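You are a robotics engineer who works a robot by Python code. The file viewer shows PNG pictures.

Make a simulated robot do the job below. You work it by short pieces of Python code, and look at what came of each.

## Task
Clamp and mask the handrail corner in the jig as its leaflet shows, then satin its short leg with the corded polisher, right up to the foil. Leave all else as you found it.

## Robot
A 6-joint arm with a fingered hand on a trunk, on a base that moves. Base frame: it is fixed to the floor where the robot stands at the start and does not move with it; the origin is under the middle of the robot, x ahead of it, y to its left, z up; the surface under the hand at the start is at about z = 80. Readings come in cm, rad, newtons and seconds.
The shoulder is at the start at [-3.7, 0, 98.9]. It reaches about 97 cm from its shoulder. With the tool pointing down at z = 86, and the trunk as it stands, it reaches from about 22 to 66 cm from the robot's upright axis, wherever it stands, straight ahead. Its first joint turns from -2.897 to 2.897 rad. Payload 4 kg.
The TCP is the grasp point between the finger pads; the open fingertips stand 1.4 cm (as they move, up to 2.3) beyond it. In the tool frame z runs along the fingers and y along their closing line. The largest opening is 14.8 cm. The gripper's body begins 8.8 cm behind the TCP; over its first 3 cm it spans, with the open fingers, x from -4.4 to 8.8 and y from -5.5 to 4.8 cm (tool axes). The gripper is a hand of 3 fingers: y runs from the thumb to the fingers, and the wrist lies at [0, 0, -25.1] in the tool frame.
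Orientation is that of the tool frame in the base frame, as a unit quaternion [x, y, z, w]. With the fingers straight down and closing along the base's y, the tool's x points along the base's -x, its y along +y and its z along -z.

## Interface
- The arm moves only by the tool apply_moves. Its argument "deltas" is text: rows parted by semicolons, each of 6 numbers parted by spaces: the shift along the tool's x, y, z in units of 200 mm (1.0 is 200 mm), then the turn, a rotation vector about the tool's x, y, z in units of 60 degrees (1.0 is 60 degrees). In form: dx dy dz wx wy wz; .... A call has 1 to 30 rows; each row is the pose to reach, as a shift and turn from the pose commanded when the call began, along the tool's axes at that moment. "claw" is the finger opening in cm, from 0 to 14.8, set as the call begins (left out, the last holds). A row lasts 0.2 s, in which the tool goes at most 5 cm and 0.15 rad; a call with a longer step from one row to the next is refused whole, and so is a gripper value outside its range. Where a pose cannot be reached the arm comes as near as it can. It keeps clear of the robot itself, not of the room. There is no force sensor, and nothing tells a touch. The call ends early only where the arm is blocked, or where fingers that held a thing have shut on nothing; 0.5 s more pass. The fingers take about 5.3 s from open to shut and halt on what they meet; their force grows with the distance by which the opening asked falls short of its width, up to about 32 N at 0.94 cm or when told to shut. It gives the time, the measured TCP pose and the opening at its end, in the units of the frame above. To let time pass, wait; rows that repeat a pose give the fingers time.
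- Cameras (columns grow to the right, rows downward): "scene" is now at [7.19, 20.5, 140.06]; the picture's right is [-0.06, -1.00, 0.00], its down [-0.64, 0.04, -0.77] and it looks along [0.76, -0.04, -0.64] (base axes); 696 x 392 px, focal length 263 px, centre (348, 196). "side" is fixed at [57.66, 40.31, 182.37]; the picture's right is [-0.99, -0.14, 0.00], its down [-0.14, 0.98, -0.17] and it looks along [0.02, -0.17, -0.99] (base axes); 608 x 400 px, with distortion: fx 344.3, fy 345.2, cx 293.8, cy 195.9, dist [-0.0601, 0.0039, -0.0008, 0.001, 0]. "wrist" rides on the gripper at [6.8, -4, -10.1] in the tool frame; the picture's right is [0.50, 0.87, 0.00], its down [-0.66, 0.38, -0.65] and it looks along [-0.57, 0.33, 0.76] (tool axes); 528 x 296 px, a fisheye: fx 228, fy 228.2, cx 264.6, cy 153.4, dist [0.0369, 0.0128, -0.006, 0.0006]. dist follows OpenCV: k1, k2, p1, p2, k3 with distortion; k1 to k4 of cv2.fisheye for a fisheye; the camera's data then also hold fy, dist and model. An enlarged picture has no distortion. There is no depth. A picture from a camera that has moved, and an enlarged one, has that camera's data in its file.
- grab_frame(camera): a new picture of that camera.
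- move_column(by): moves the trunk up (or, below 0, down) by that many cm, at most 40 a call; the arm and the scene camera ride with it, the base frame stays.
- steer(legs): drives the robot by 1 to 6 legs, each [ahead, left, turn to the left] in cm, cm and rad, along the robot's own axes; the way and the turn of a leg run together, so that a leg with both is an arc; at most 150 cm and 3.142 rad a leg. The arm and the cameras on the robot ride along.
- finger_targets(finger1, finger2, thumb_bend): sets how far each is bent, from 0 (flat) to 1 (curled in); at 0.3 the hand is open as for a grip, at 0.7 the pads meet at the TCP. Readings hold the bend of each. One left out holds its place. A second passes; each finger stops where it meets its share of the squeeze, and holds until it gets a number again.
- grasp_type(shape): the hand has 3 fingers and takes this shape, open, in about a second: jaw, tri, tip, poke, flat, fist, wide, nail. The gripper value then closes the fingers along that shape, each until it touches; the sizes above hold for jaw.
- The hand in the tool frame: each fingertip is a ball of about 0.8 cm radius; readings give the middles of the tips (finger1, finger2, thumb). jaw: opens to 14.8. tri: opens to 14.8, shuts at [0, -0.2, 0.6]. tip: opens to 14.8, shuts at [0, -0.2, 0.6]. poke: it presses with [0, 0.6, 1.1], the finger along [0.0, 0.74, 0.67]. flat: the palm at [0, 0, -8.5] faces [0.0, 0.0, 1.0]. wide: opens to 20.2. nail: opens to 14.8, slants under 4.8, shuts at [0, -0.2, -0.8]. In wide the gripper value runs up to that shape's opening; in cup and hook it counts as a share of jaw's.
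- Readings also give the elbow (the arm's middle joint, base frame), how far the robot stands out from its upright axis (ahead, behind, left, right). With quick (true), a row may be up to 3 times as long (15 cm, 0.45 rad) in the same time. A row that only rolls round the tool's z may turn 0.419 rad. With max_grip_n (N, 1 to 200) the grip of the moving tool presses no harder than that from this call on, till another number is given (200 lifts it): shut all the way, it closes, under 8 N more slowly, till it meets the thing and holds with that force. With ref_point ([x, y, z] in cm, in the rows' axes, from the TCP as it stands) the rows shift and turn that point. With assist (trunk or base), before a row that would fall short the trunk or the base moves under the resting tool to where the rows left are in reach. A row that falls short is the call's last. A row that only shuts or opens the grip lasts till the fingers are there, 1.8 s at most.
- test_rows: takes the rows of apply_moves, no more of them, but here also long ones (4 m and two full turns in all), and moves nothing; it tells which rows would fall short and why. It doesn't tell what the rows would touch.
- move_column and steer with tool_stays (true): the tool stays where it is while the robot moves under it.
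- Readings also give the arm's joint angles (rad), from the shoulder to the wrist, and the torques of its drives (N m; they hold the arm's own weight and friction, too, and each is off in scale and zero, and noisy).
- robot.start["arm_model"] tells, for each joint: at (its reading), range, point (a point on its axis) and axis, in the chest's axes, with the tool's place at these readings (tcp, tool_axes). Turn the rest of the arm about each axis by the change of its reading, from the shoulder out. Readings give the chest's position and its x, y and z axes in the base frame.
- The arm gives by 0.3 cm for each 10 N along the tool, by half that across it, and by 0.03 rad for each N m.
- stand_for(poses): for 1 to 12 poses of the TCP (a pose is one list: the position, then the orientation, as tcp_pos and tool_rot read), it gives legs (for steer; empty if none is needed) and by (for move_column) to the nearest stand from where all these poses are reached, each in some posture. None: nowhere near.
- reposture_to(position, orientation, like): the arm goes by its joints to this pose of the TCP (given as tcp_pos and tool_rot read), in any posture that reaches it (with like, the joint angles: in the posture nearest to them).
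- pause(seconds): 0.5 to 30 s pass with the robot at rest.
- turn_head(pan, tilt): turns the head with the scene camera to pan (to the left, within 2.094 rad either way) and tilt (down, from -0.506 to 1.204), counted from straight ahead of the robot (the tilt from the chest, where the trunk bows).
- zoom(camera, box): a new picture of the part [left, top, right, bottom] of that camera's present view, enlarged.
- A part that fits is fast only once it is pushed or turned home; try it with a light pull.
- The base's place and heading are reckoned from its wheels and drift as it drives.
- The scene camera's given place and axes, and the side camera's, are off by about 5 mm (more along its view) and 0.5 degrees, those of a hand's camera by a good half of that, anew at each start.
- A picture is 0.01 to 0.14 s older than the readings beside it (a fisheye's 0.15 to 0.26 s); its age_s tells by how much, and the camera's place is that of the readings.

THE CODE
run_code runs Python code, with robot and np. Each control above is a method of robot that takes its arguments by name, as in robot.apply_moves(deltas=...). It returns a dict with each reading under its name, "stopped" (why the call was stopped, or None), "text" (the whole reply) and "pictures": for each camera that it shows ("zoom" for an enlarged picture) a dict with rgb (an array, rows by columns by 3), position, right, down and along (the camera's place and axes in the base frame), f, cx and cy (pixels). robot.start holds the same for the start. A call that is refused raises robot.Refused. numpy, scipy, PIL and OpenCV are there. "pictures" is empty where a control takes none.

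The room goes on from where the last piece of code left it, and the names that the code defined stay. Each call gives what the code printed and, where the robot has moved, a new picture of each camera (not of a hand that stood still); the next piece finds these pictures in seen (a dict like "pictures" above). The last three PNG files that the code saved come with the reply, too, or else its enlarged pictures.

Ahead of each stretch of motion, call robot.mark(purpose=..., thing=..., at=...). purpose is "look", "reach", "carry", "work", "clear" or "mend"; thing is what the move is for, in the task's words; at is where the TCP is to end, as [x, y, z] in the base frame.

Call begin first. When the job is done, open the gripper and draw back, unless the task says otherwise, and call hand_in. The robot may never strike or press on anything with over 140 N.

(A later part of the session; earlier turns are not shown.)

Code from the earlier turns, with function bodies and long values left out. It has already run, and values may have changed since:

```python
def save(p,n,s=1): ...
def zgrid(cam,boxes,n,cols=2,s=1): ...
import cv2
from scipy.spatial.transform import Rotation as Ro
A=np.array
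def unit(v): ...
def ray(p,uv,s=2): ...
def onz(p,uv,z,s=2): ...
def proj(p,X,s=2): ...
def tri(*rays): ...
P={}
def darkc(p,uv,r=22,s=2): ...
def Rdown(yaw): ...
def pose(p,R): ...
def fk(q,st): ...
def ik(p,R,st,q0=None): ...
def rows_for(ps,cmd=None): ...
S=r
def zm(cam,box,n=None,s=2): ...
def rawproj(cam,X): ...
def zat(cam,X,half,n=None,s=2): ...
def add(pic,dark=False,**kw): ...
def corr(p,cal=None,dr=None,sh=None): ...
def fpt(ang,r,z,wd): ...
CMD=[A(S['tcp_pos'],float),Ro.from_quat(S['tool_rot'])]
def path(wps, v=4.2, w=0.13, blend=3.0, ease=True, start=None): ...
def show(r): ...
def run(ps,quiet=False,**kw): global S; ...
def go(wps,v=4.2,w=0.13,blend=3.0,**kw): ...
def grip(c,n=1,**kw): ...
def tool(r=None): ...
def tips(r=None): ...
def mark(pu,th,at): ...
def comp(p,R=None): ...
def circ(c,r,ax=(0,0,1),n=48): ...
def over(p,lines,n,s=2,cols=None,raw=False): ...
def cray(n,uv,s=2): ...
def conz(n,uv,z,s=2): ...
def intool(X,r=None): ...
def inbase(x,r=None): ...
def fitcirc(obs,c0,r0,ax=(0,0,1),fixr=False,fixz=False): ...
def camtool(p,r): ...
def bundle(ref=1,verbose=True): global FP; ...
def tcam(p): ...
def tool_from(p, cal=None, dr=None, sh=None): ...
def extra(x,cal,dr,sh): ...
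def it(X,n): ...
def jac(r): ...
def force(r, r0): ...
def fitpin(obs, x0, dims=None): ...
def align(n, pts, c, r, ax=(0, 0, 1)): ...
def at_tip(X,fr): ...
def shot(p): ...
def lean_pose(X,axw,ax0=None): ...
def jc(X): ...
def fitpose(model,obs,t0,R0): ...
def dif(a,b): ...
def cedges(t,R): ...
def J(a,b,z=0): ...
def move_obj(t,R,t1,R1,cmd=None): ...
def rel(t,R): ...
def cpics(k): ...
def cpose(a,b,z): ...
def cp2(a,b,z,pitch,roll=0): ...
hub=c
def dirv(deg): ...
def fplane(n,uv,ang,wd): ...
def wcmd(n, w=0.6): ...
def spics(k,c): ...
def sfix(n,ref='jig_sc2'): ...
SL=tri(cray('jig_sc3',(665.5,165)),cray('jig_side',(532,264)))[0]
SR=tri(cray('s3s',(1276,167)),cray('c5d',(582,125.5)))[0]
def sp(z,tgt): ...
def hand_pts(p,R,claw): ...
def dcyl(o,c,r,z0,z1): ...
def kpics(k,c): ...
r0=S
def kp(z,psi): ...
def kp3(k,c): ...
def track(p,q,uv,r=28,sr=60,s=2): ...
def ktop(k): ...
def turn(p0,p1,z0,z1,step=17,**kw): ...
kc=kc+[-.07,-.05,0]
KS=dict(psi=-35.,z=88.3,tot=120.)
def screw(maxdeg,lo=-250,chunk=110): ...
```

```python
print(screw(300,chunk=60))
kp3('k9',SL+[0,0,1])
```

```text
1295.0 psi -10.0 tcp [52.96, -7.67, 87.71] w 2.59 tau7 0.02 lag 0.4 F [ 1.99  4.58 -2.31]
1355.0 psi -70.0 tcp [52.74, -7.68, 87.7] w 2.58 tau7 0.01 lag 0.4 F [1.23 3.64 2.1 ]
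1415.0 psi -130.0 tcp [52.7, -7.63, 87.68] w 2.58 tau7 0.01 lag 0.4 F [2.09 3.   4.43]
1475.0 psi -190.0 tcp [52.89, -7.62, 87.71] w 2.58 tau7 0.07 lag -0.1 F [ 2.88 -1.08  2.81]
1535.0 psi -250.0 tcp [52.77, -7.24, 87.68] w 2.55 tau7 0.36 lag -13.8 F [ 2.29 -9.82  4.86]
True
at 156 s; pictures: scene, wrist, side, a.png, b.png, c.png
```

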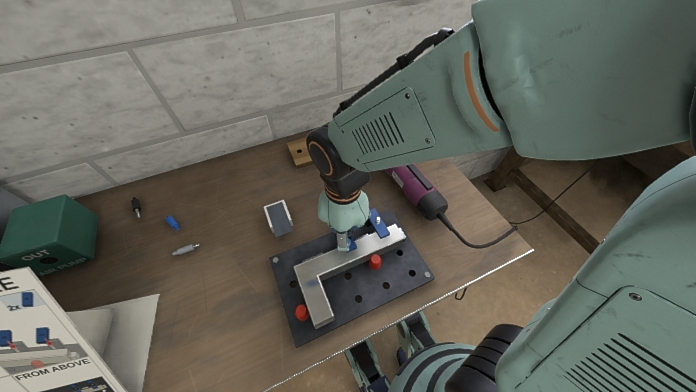

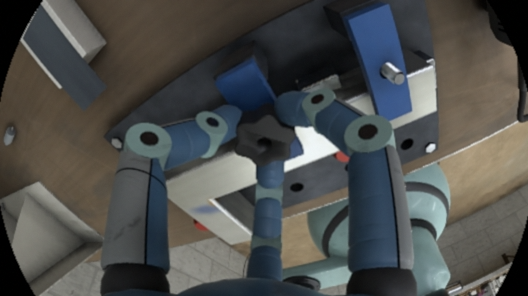

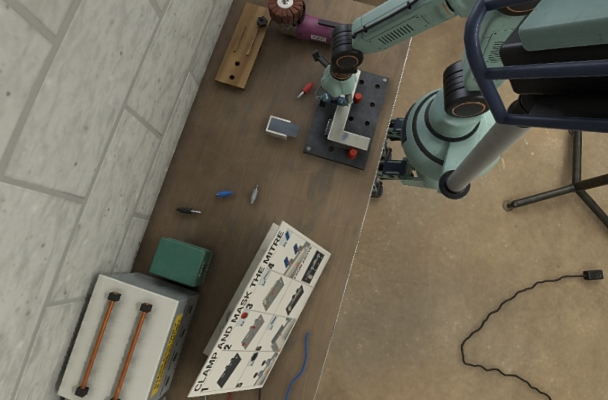

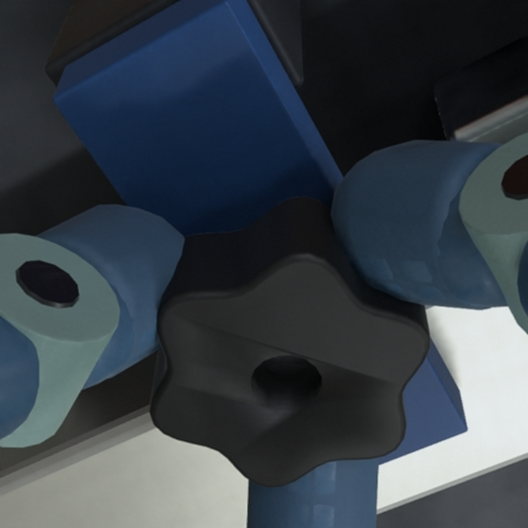

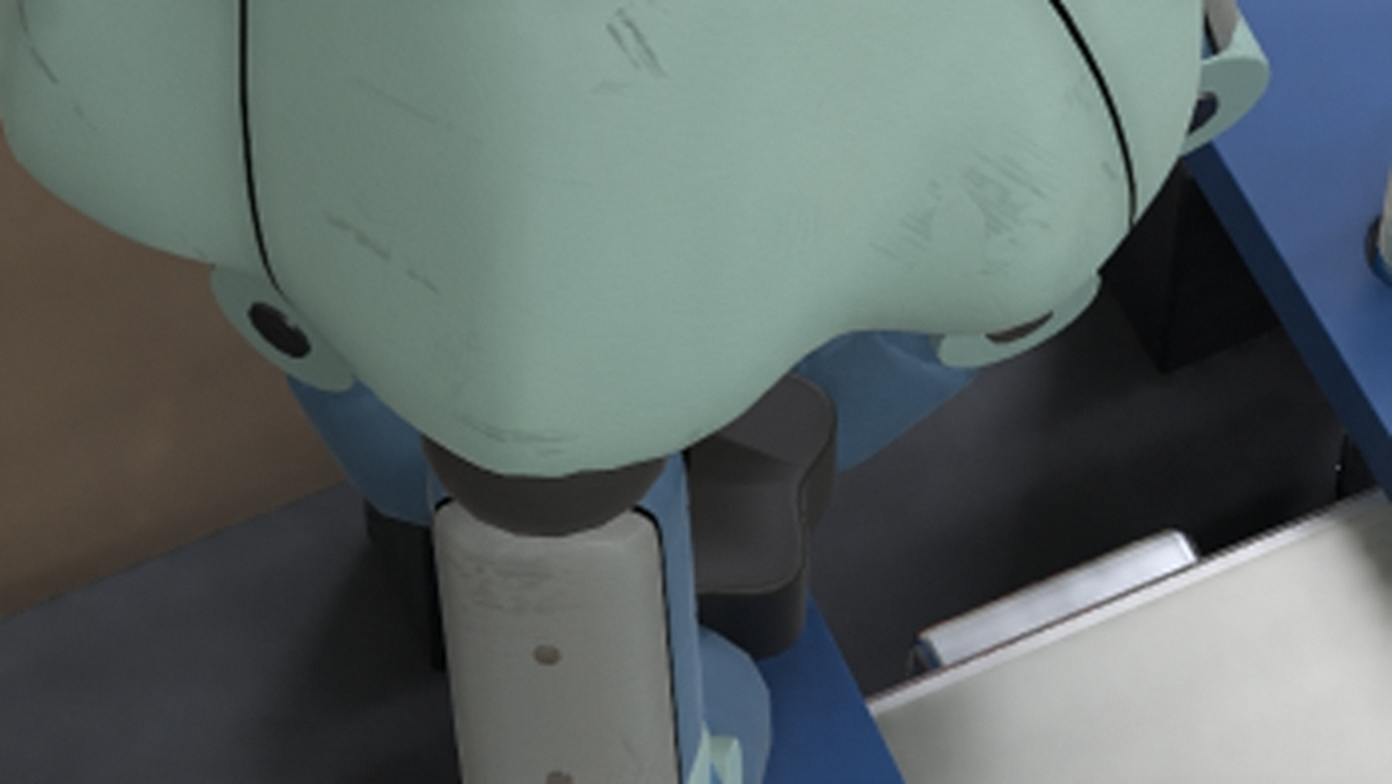

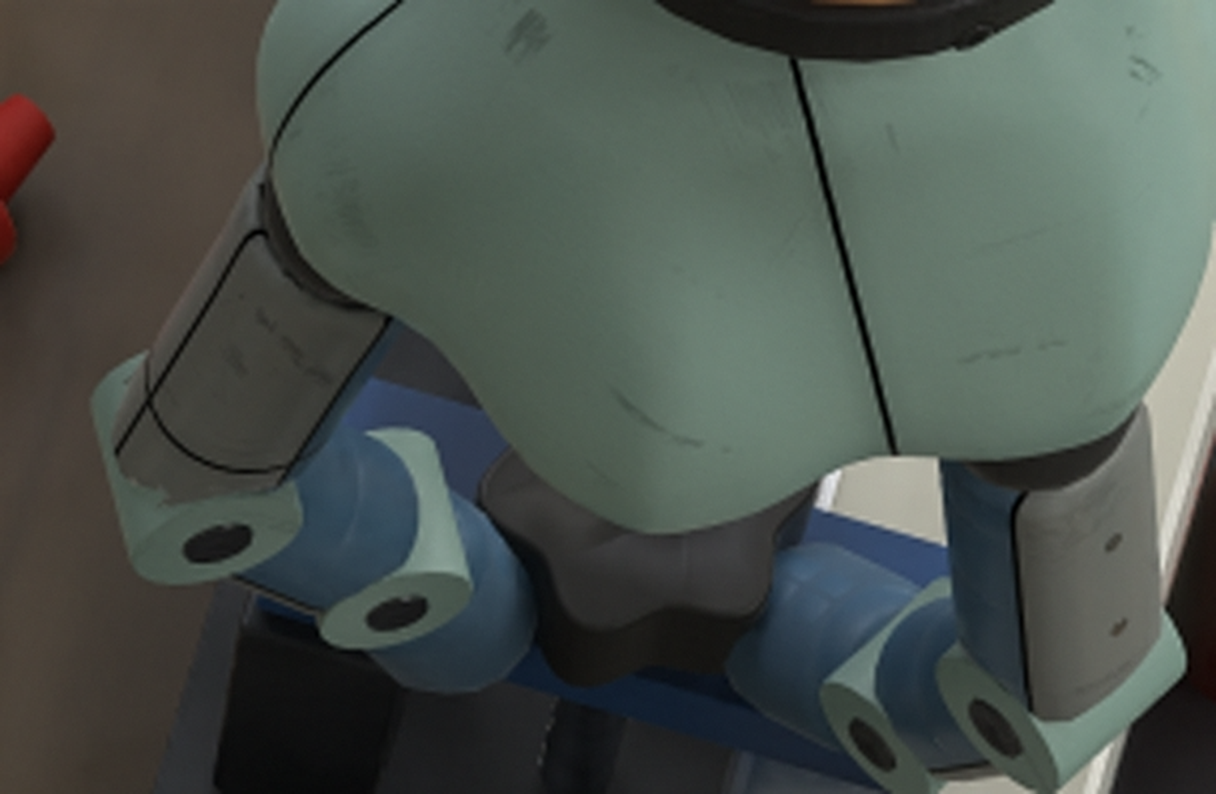

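```python
def kang(n,c):
    # lobe angle of a knob (mod 60) from its dark outline in a picture
    q=corr(P[n]);g=cv2.GaussianBlur(q['rgb'].astype(np.float32),(0,0),1.0)
    from scipy.ndimage import map_coordinates as mc
    gm=sum(np.hypot(cv2.Sobel(g[...,i],cv2.CV_32F,1,0),cv2.Sobel(g[...,i],cv2.CV_32F,0,1)) for i in range(3));gm=np.minimum(gm,60)
    th=np.radians(np.arange(0,360,2.));best=[]
    for a in np.arange(0,60,1.):
        r=1.6+.18*np.cos(6*(th-np.radians(a)));X=np.c_[r*np.cos(th),r*np.sin(th),0*th]+c;uv=proj(q,X,1)-.5
        best.append(max(mc(gm,[uv[:,1]+dy,uv[:,0]+dx],order=1).mean() for dx in range(-14,15,2) for dy in range(-14,15,2)))
    return int(np.argmax(best)),round(float(max(best)/np.median(best)),2)
KT=A([SL[0],SL[1],88.0])
print('knob angle',kang('k9',KT))
turn(-250,-235,KS['z'],KS['z'],quiet=True)
grip(4.6,quiet=True)
turn(-235,-168,KS['z'],KS['z']+.05,step=23.5,quiet=True);KS['z']+=.05
kp3('k10',SL+[0,0,1]);print('knob angle',kang('k10',KT),'fingers at',(30-168)%60)
grip(0,max_grip_n=200)
turn(-168,-193,KS['z'],KS['z'],step=9)
kp3('k11',SL+[0,0,1]);print('knob angle',kang('k11',KT))
```

```text
knob angle (12, 1.96)
knob angle (19, 2.02) fingers at 42
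t 160.2 tcp [52.79, -7.71, 87.6] err [-0.18 -0.02 -0.11] rot [-0.02  0.23 -0.07] w 2.74 stopped None
  bend [0.64, 0.64, 0.62] tips [[1.74, 0.96, 0.57], [-1.83, 1.02, 0.58], [-0.02, -1.96, 0.45]] 
  q [-0.23, -0.082, 0.0, 2.283, -0.066, 0.749, 1.482] tau [0.21, -14.11, 0.83, -8.98, 0.06, 0.09, -0.02] chest [15.81, -9.02, 99.48]
t 161.3 tcp [52.57, -7.59, 87.6] err [-0.4   0.1  -0.11] rot [-0.09  0.24  0.94] w 2.64 stopped None
  bend [0.63, 0.66, 0.62] tips [[2.16, 0.44, 0.49], [-1.13, 1.44, 0.47], [-0.02, -1.96, 0.45]] 
  q [-0.236, -0.084, 0.0, 2.288, -0.072, 0.747, 1.909] tau [0.89, -16.4, 0.78, -14.34, 0.04, -2.05, 0.3] chest [15.75, -8.91, 99.4]
knob angle (11, 2.03)
at 161 s; pictures: scene, wrist, side, a.png, b.png, c.png
```

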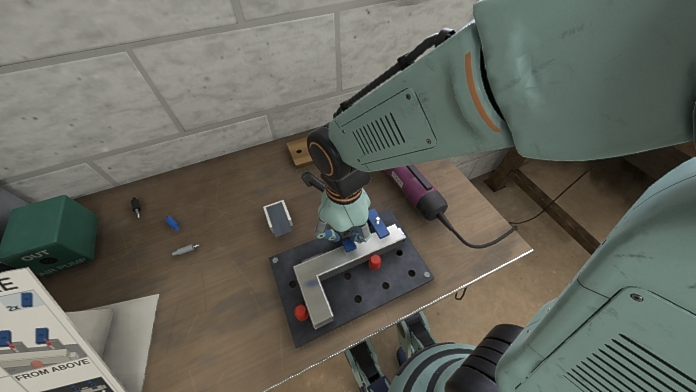

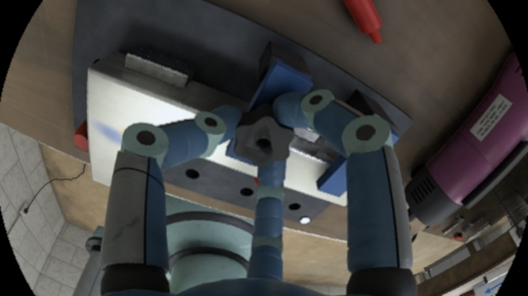

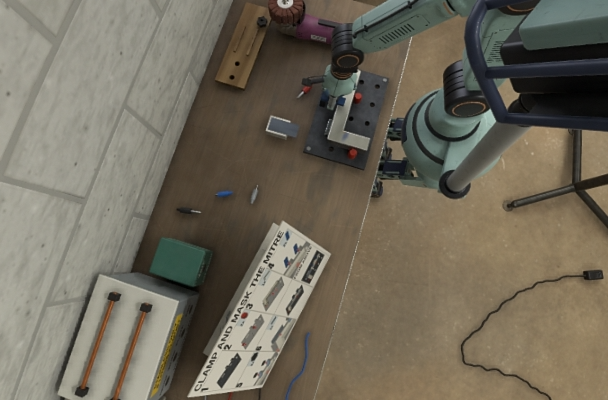

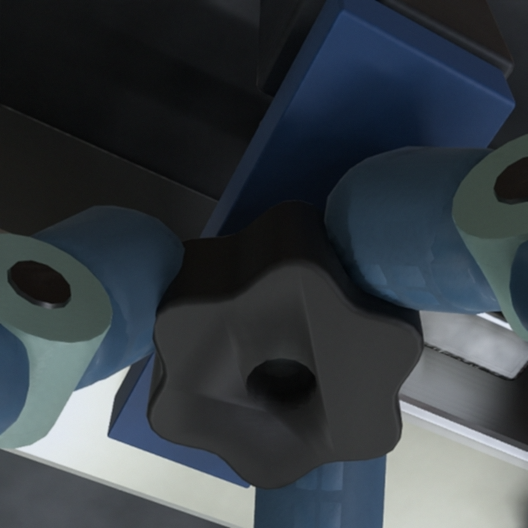

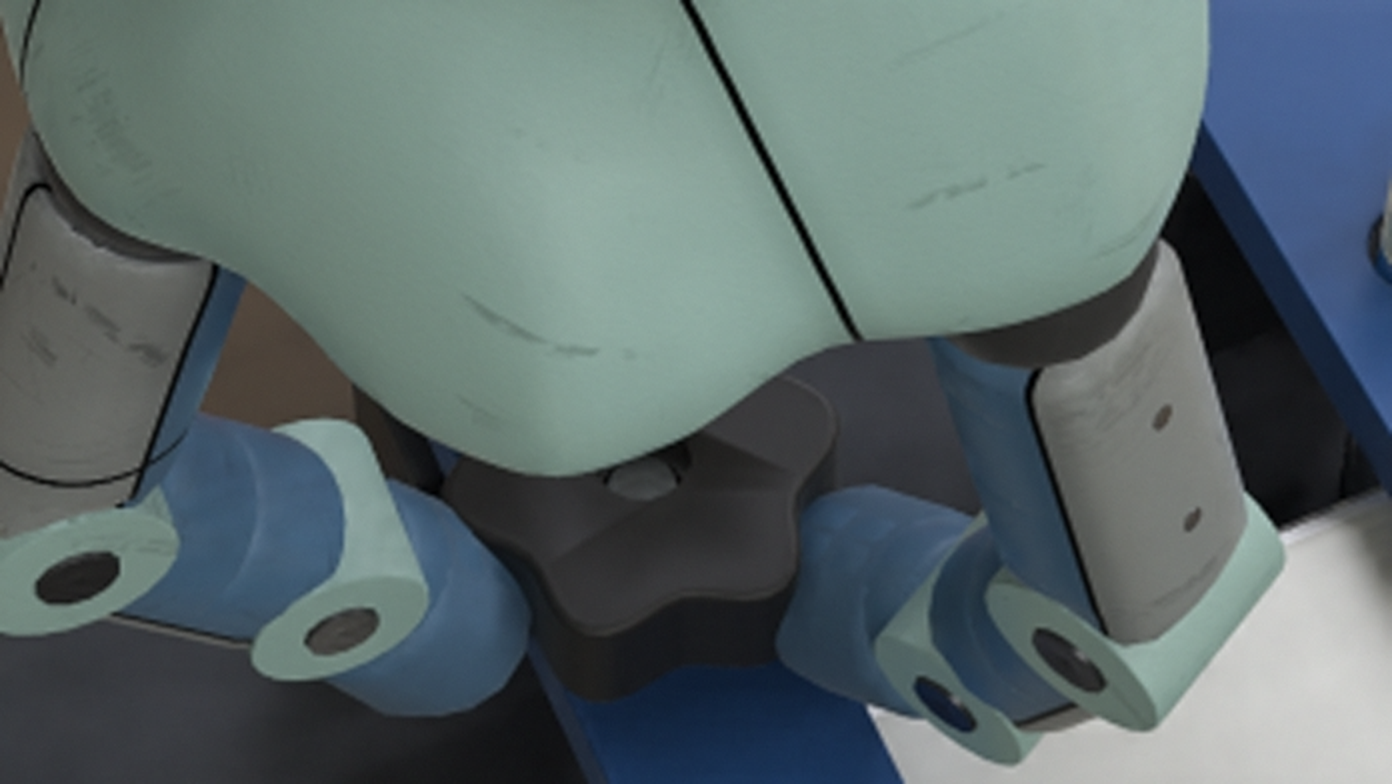

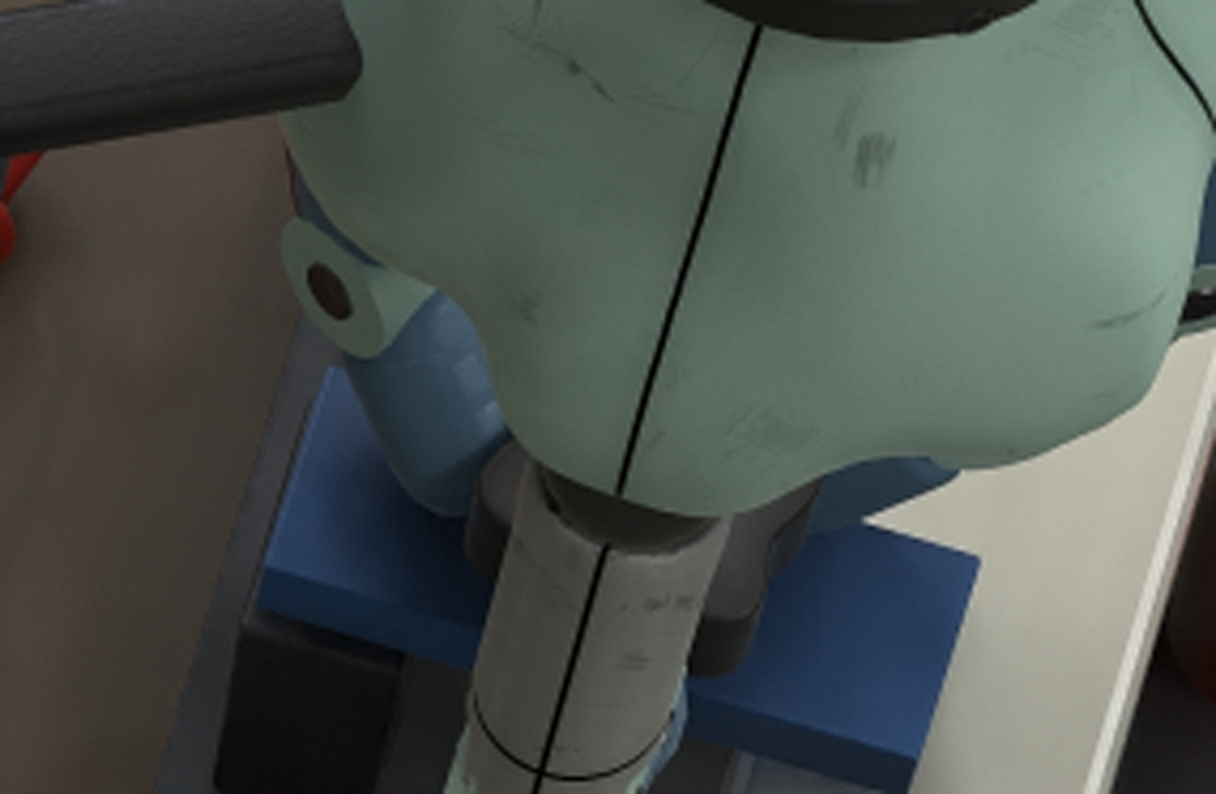

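```python
turn(-193,-207,KS['z'],KS['z'],step=7)
kp3('k12',SL+[0,0,1]);print('knob angle',kang('k12',KT),kang('k12s',KT),kang('k11s',KT),kang('k10s',KT))
```

```text
t 162.2 tcp [52.69, -7.56, 87.68] err [-0.28  0.13 -0.03] rot [-0.22  0.05  1.23] w 2.64 stopped None
  bend [0.63, 0.65, 0.62] tips [[2.09, 0.46, 0.47], [-1.18, 1.4, 0.55], [-0.02, -1.96, 0.45]] 
  q [-0.237, -0.086, 0.0, 2.29, -0.077, 0.744, 2.155] tau [2.19, -15.53, 0.78, -13.69, -0.19, -1.46, 0.46] chest [15.78, -8.89, 99.4]
knob angle (58, 1.93) (57, 1.31) (11, 1.43) (16, 1.55)
at 162 s; pictures: scene, wrist, side, a.png, b.png, c.png
```

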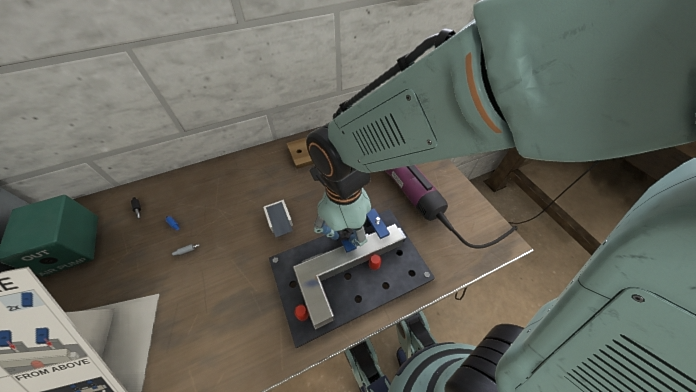

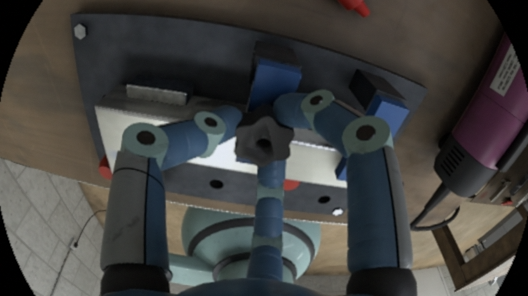

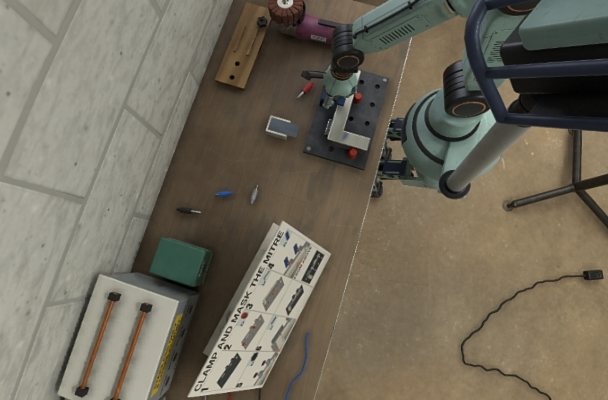

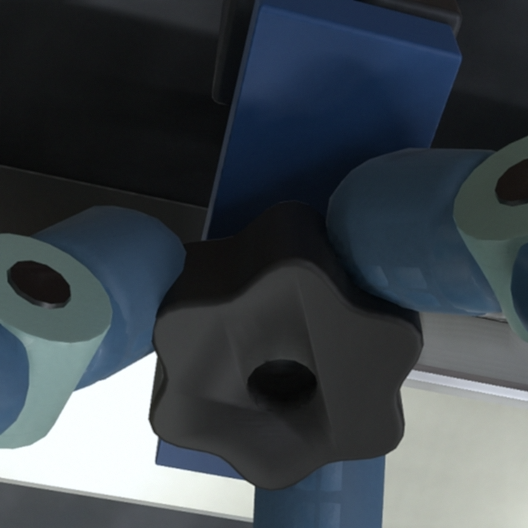

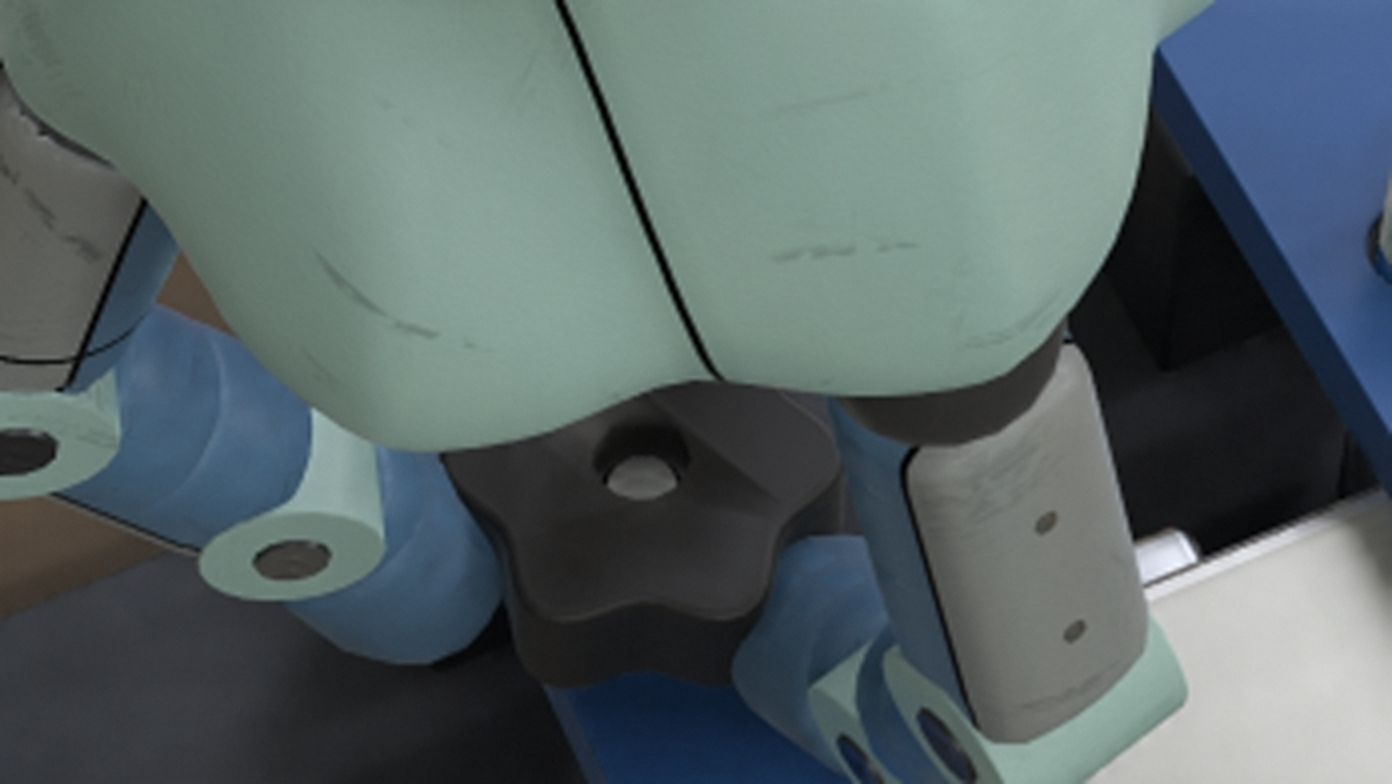

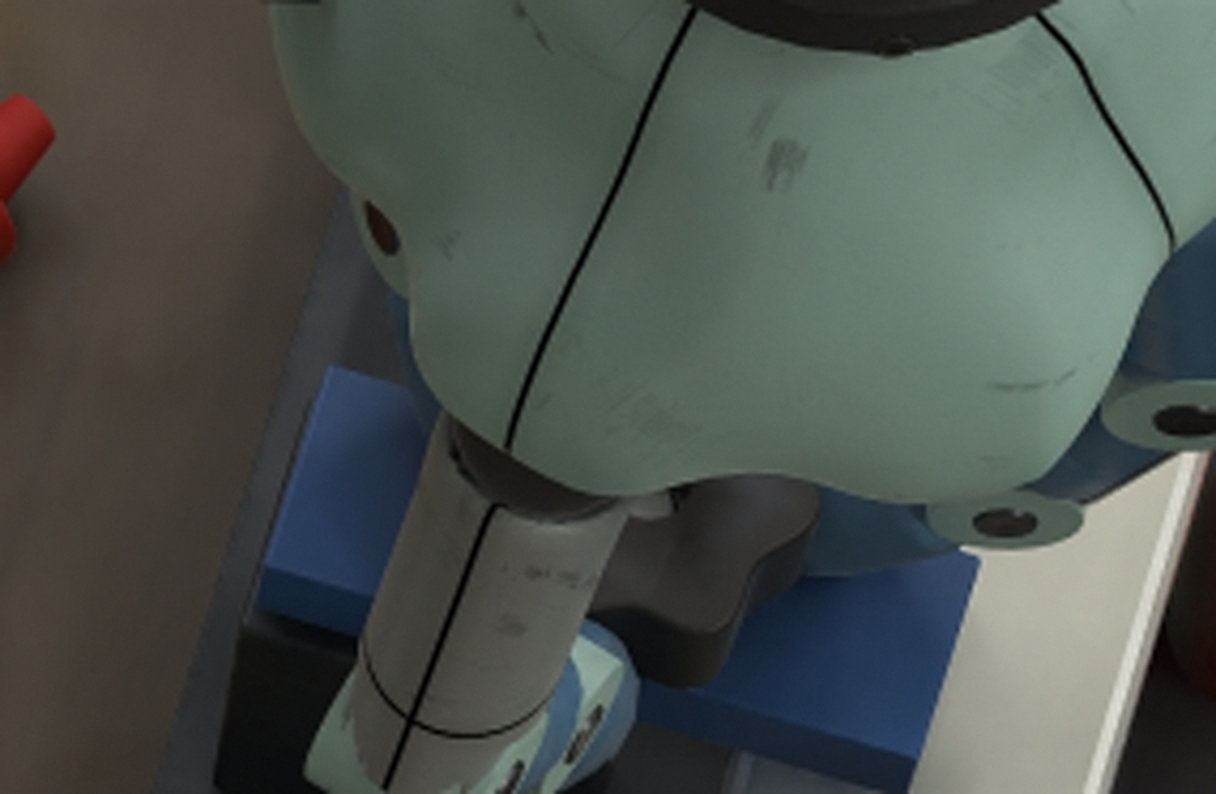

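```python
def tighten(psi,last,lo=-250,d=11):
    while psi-d>=lo-1:
        turn(psi,psi-d,KS['z'],KS['z'],step=6,quiet=True);psi-=d
        P['kk']=zm('wrist',[205,65,315,175]);wcmd('kk',0);a,q=kang('kk',KT);mv=(last-a+30)%60-30;last=a
        print(psi,'knob',a,q,'moved',mv,'tau',S['joint torques'],'w',S['gripper_width'],S['tcp_pos'])
        if mv<4 or S['joint torques'][6]>.95: break
    return psi,last
psi,last=tighten(-207,58)
kp3('k12',SL+[0,0,1])
```

```text
-218 knob 45 2.07 moved 13 tau [2.11, -15.37, 0.81, -12.61, -0.12, -0.92, 0.68] w 2.64 [52.72, -7.52, 87.69]
-229 knob 37 2.06 moved 8 tau [2.88, -15.25, 1.0, -11.62, -0.09, -0.7, 0.77] w 2.64 [52.75, -7.34, 87.65]
-240 knob 34 1.89 moved 3 tau [4.66, -15.82, 0.63, -11.73, -0.99, -0.67, 0.79] w 2.62 [52.69, -7.25, 87.67]
at 165 s; pictures: scene, wrist, side, a.png, b.png, c.png
```

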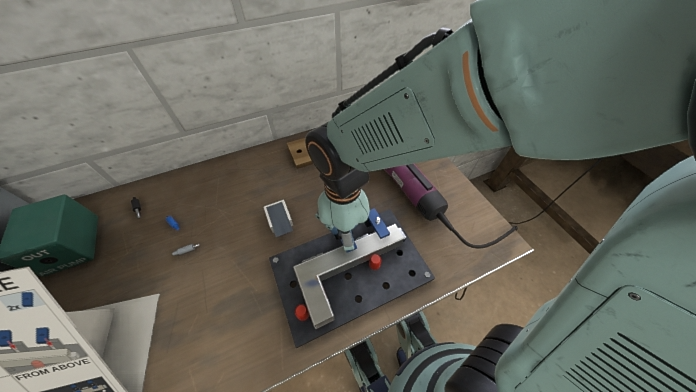

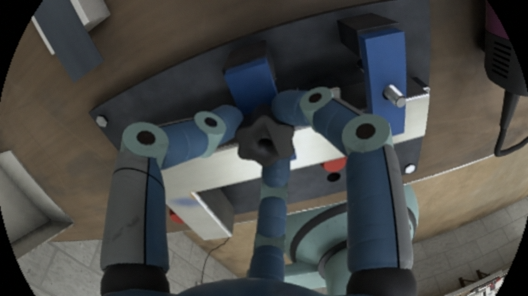

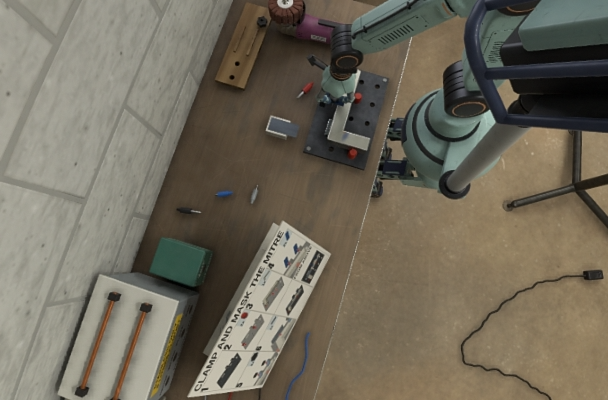

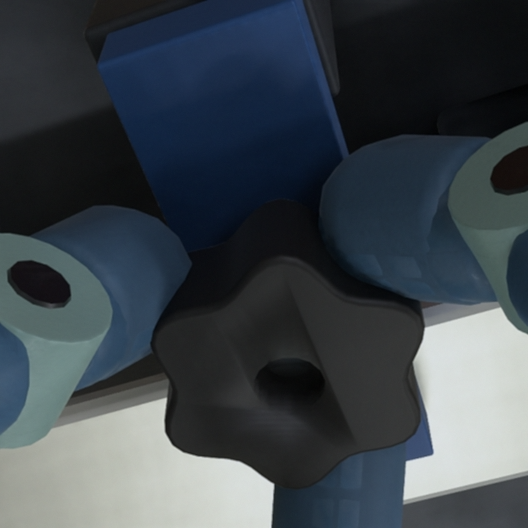

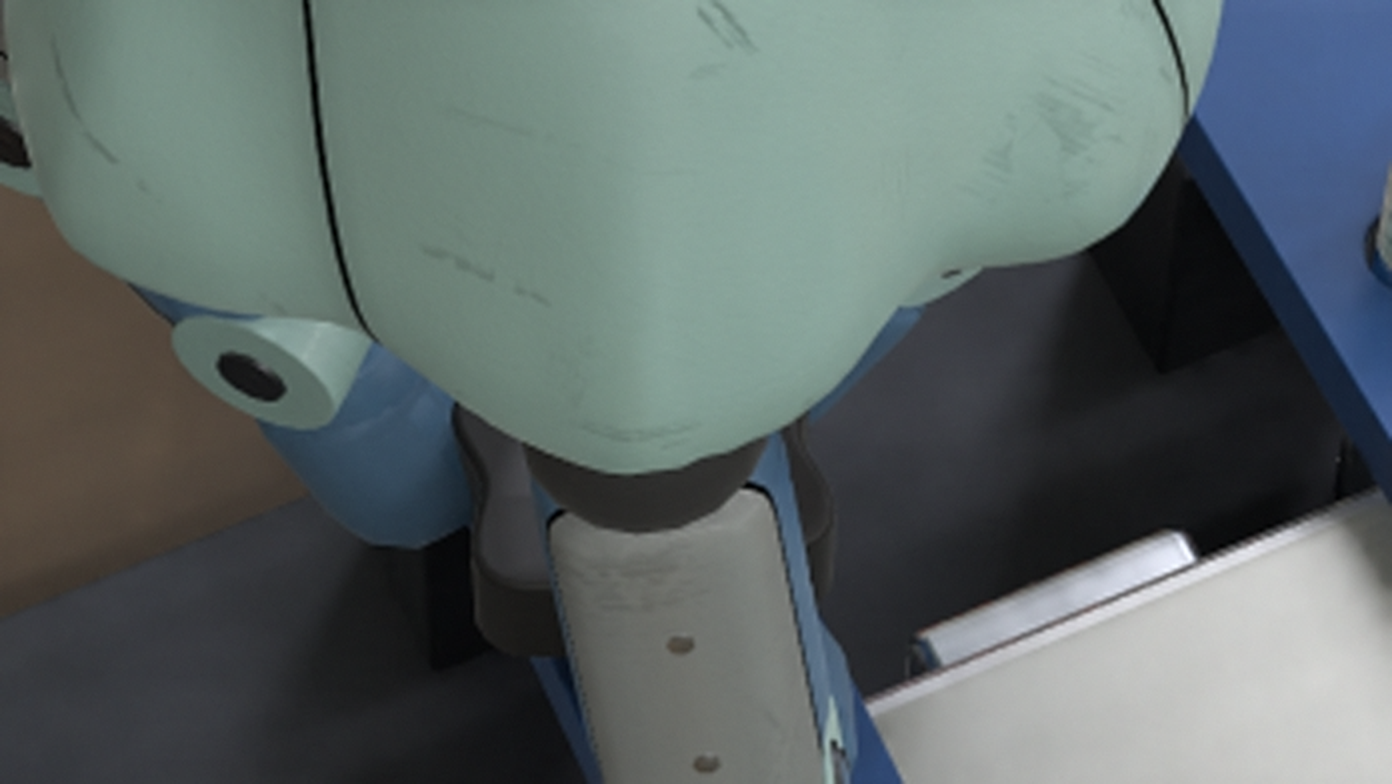

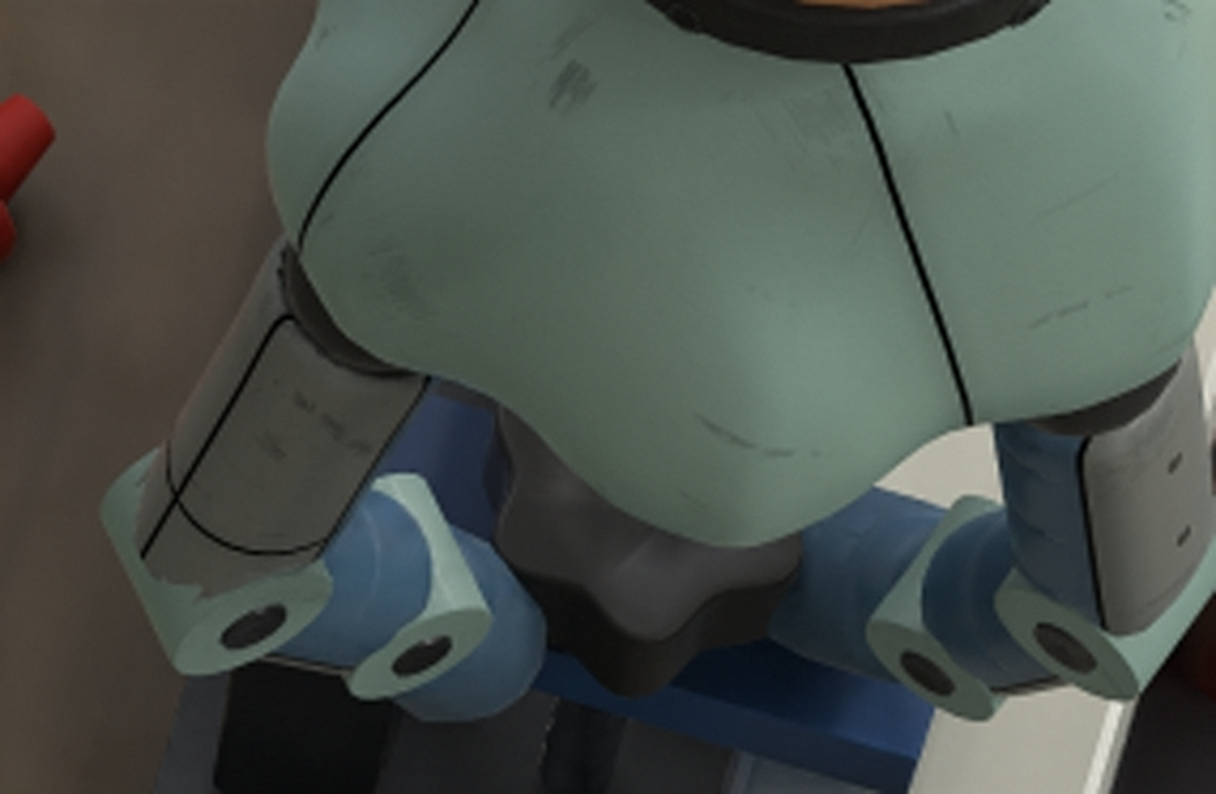

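```python
mark('clear','star knob',CMD[0]+[0,0,5])
grip(4.4)
P['kk']=zm('wrist',[205,65,315,175]);wcmd('kk',0);print(kang('kk',KT))
g=A([79.07,-32.69,83.7]);Rg=Ro.from_rotvec(np.radians(2)*dirv(99.5))*Rdown(-142)
ps=path([(CMD[0]+[0,0,5],CMD[1]),((75,-18,95),Rdown(-165)),(g+[1.8,1,8.5],Rg),(g+[.3,0,3.2],Rg)],w=.14)
def hp2(p,R,c):
    o=hand_pts(p,R,c);o=np.delete(o,[-5],0);pal=A([np.r_[R.apply(fpt(a,2.2,-9.6,0))+p,1.0] for a in range(0,360,20)]);return np.vstack([o,pal])
print([round(dcyl(hp2(p,R,4.2),hub,5.3,87.5,91.8),2) for p,R in ps+[(g+[.1,0,1.5],Rg),(g,Rg)]])
print(robot.test_rows(deltas=rows_for(ps))['text'])
```

```text
t 166.2 tcp [53.02, -7.63, 87.69] err [ 0.05  0.06 -0.02] rot [-0.14  0.21  0.16] w 4.41 stopped None
  bend [0.58, 0.58, 0.58] tips [[2.57, 1.47, 0.64], [-2.57, 1.52, 0.6], [0.0, -3.02, 0.62]] 
  q [-0.232, -0.08, 0.0, 2.278, -0.07, 0.752, 2.738] tau [0.67, -13.35, 0.63, -8.32, -0.05, 0.1, 0.0] chest [15.87, -9.01, 99.45]
(36, 1.99)
[19.17, 20.16, 19.83, 17.43, 15.34, 13.62, 12.34, 11.43, 10.77, 10.56, 9.0, 7.04, 4.09, 1.86, 1.28, 1.43, 0.99, 0.74, 0.58, 0.49]
every row is in reach
fingertips at the last pose, as now bent (base frame): [[82.3, -32.2, 86.2], [78.2, -35.5, 86.3], [77.4, -30.3, 86.3]]
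at 166 s; pictures: scene, wrist, side, 368_zoom.png
```

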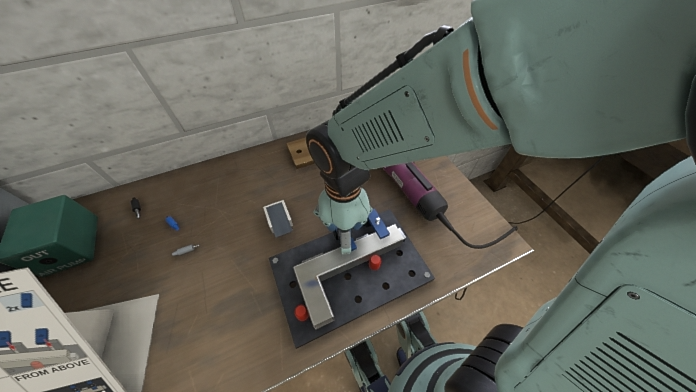

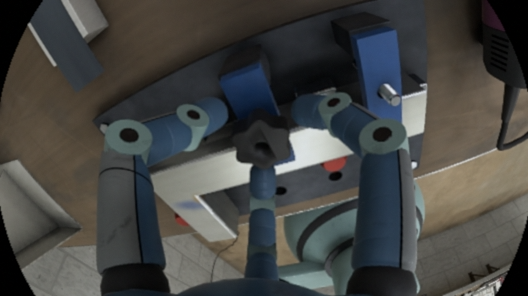

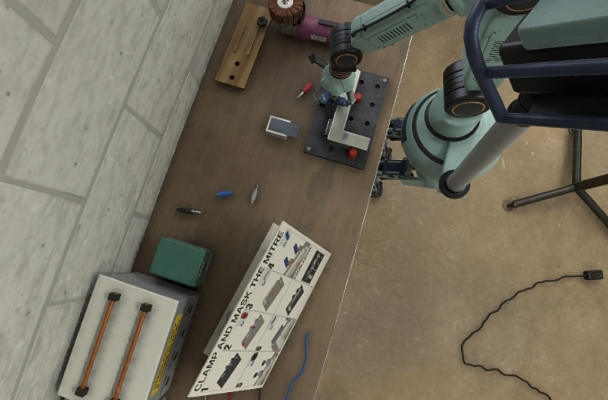

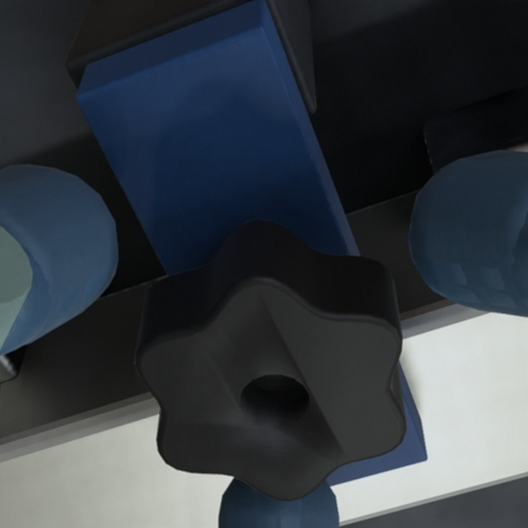

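```python
mark('reach','second star knob',g)
run(ps)
P['k1']=zm('wrist',[170,20,350,200],'a.png');wcmd('k1')
P['k1s']=zat('scene',(76,-33,90),9,'b.png',1.5);P['k1d']=zat('side',(78,-33,86),8,'c.png',1.5)
```

```text
t 170.3 tcp [79.42, -32.67, 86.85] err [ 0.05  0.02 -0.05] rot [-0.01  0.09  0.17] w 4.49 stopped None
  bend [0.58, 0.58, 0.58] tips [[2.57, 1.47, 0.64], [-2.59, 1.51, 0.59], [0.0, -3.02, 0.62]] 
  q [0.216, 0.703, 0.0, 0.988, 0.028, 1.283, 0.529] tau [1.12, -34.56, 0.61, -9.64, -0.1, 0.13, 0.01] chest [15.88, -9.01, 99.45]
at 170 s; pictures: scene, wrist, side, a.png, b.png, c.png
```

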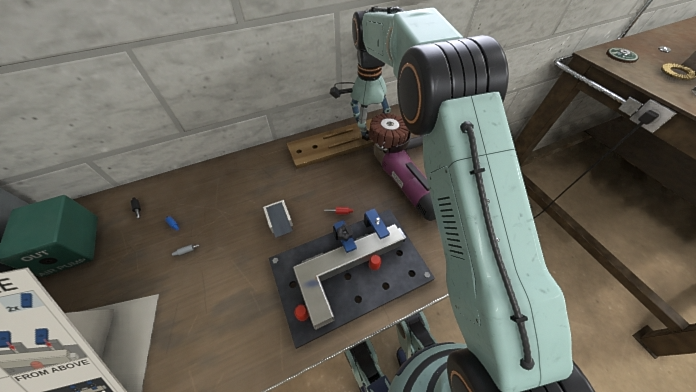

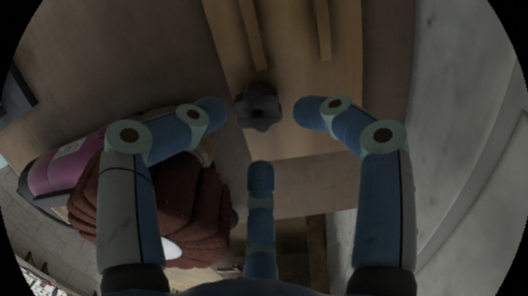

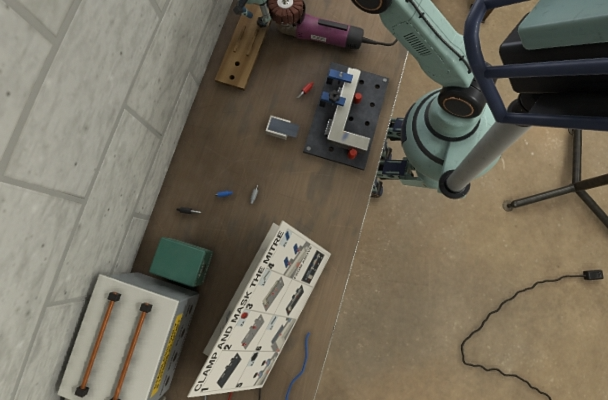

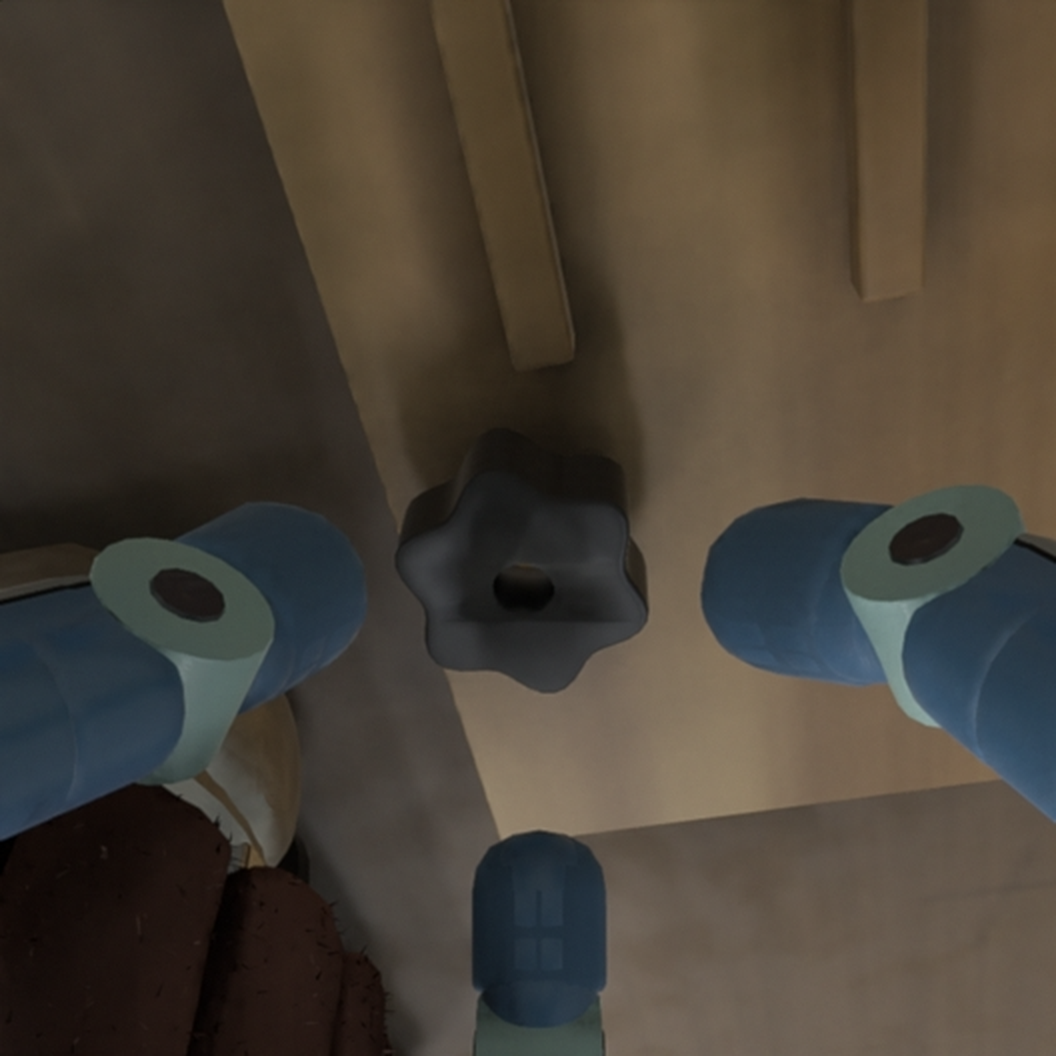

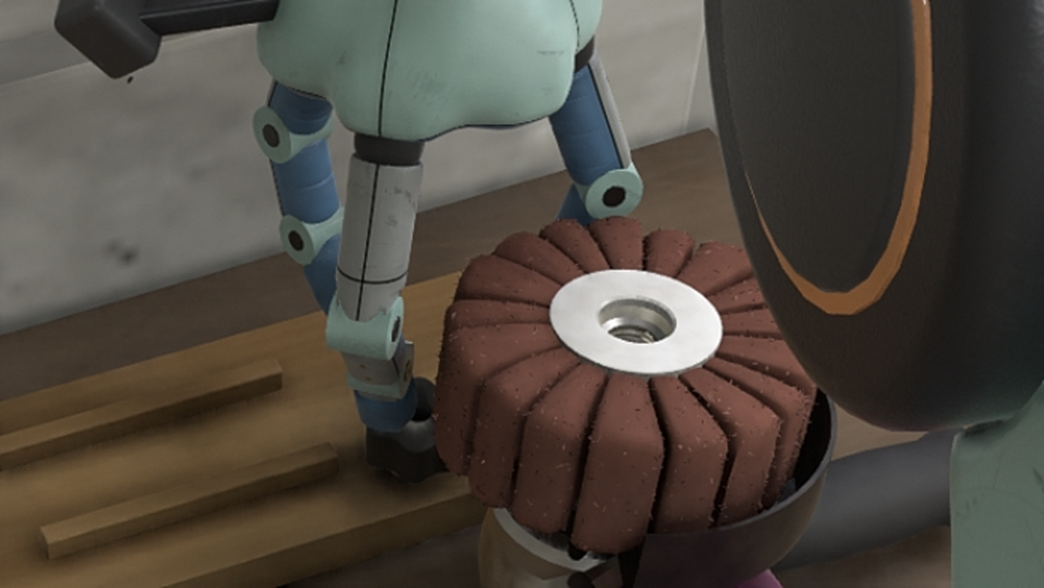

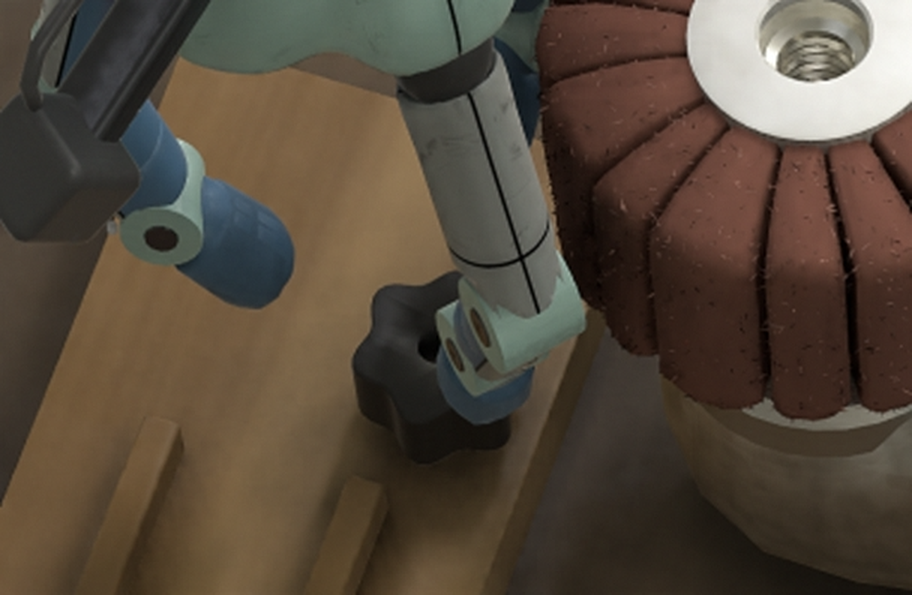

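```python
k=conz('k1',(524,587),83.59);print(k)
g1=(k+g)/2;g1[2]=83.65;Rg1=Ro.from_rotvec(np.radians(1.5)*dirv(99.5))*Rdown(-146)
print(dcyl(hp2(g1,Rg1,4.4),hub,5.3,87.5,91.8));r0=S
go([(g1,Rg1)],v=1.3);print(force(S,r0))
grip(0,max_grip_n=20)
mark('carry','second star knob',SR+[0,0,1])
ps=path([(g1+[.8,.2,3],Rg1),(g1+[2.6,2.5,10],Rdown(-140)),((75,-22,97),Rdown(-85)),((62,-17,96),Rdown(5)),(SR+[1,0,6],Rdown(72)),(SR+[0.15,0,2.7],Rdown(72))],w=.145,v=3.6)
print([round(dcyl(hp2(p,R,2.8),hub,5.3,87.5,91.8),1) for p,R in ps])
run(ps)
kpics('k2',SR+[0,0,1])
```

```text
[ 79.1  -32.5   83.59]
0.08214242630069934
t 171.7 tcp [79.11, -32.35, 83.73] err [0.02 0.24 0.08] rot [0.39 0.   0.07] w 4.49 stopped None
  bend [0.58, 0.58, 0.58] tips [[2.57, 1.47, 0.64], [-2.59, 1.51, 0.59], [0.0, -3.02, 0.62]] 
  q [0.216, 0.714, 0.0, 1.061, 0.037, 1.194, 0.592] tau [1.53, -33.73, 0.72, -9.39, 0.04, 0.11, -0.06] chest [15.86, -9.0, 99.45]
[ 0.12 -0.61 -1.29]
t 173.1 tcp [79.11, -32.35, 83.7] err [0.02 0.24 0.05] rot [0.39 0.   0.07] w 2.77 stopped None
  bend [0.64, 0.64, 0.62] tips [[1.74, 1.02, 0.67], [-1.71, 0.97, 0.49], [-0.01, -2.08, 0.51]] 
  q [0.216, 0.714, 0.0, 1.061, 0.037, 1.194, 0.592] tau [1.44, -34.12, 0.92, -9.9, 0.03, 0.19, -0.07] chest [15.87, -9.01, 99.45]
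[0.3, 0.7, 1.7, 3.1, 3.6, 3.6, 3.9, 4.4, 5.1, 5.9, 6.6, 6.9, 7.2, 7.5, 7.8, 8.2, 8.6, 9.0, 9.4, 9.9, 10.5, 11.0, 11.5, 11.9, 12.4, 12.9, 13.6, 14.4, 15.3, 16.2, 16.1, 16.1]
t 180.5 tcp [51.74, -15.44, 90.18] err [-0.02  0.04 -0.09] rot [ 0.32 -0.05 -0.39] w 2.77 stopped None
  bend [0.64, 0.64, 0.62] tips [[1.74, 1.02, 0.67], [-1.71, 0.97, 0.49], [-0.01, -2.08, 0.51]] 
  q [0.031, -0.154, 0.0, 2.272, 0.012, 0.82, -3.016] tau [1.07, -11.95, 0.55, -8.62, 0.05, 0.07, -0.05] chest [15.85, -9.0, 99.45]
at 180 s; pictures: scene, wrist, side, a.png, b.png, c.png
```

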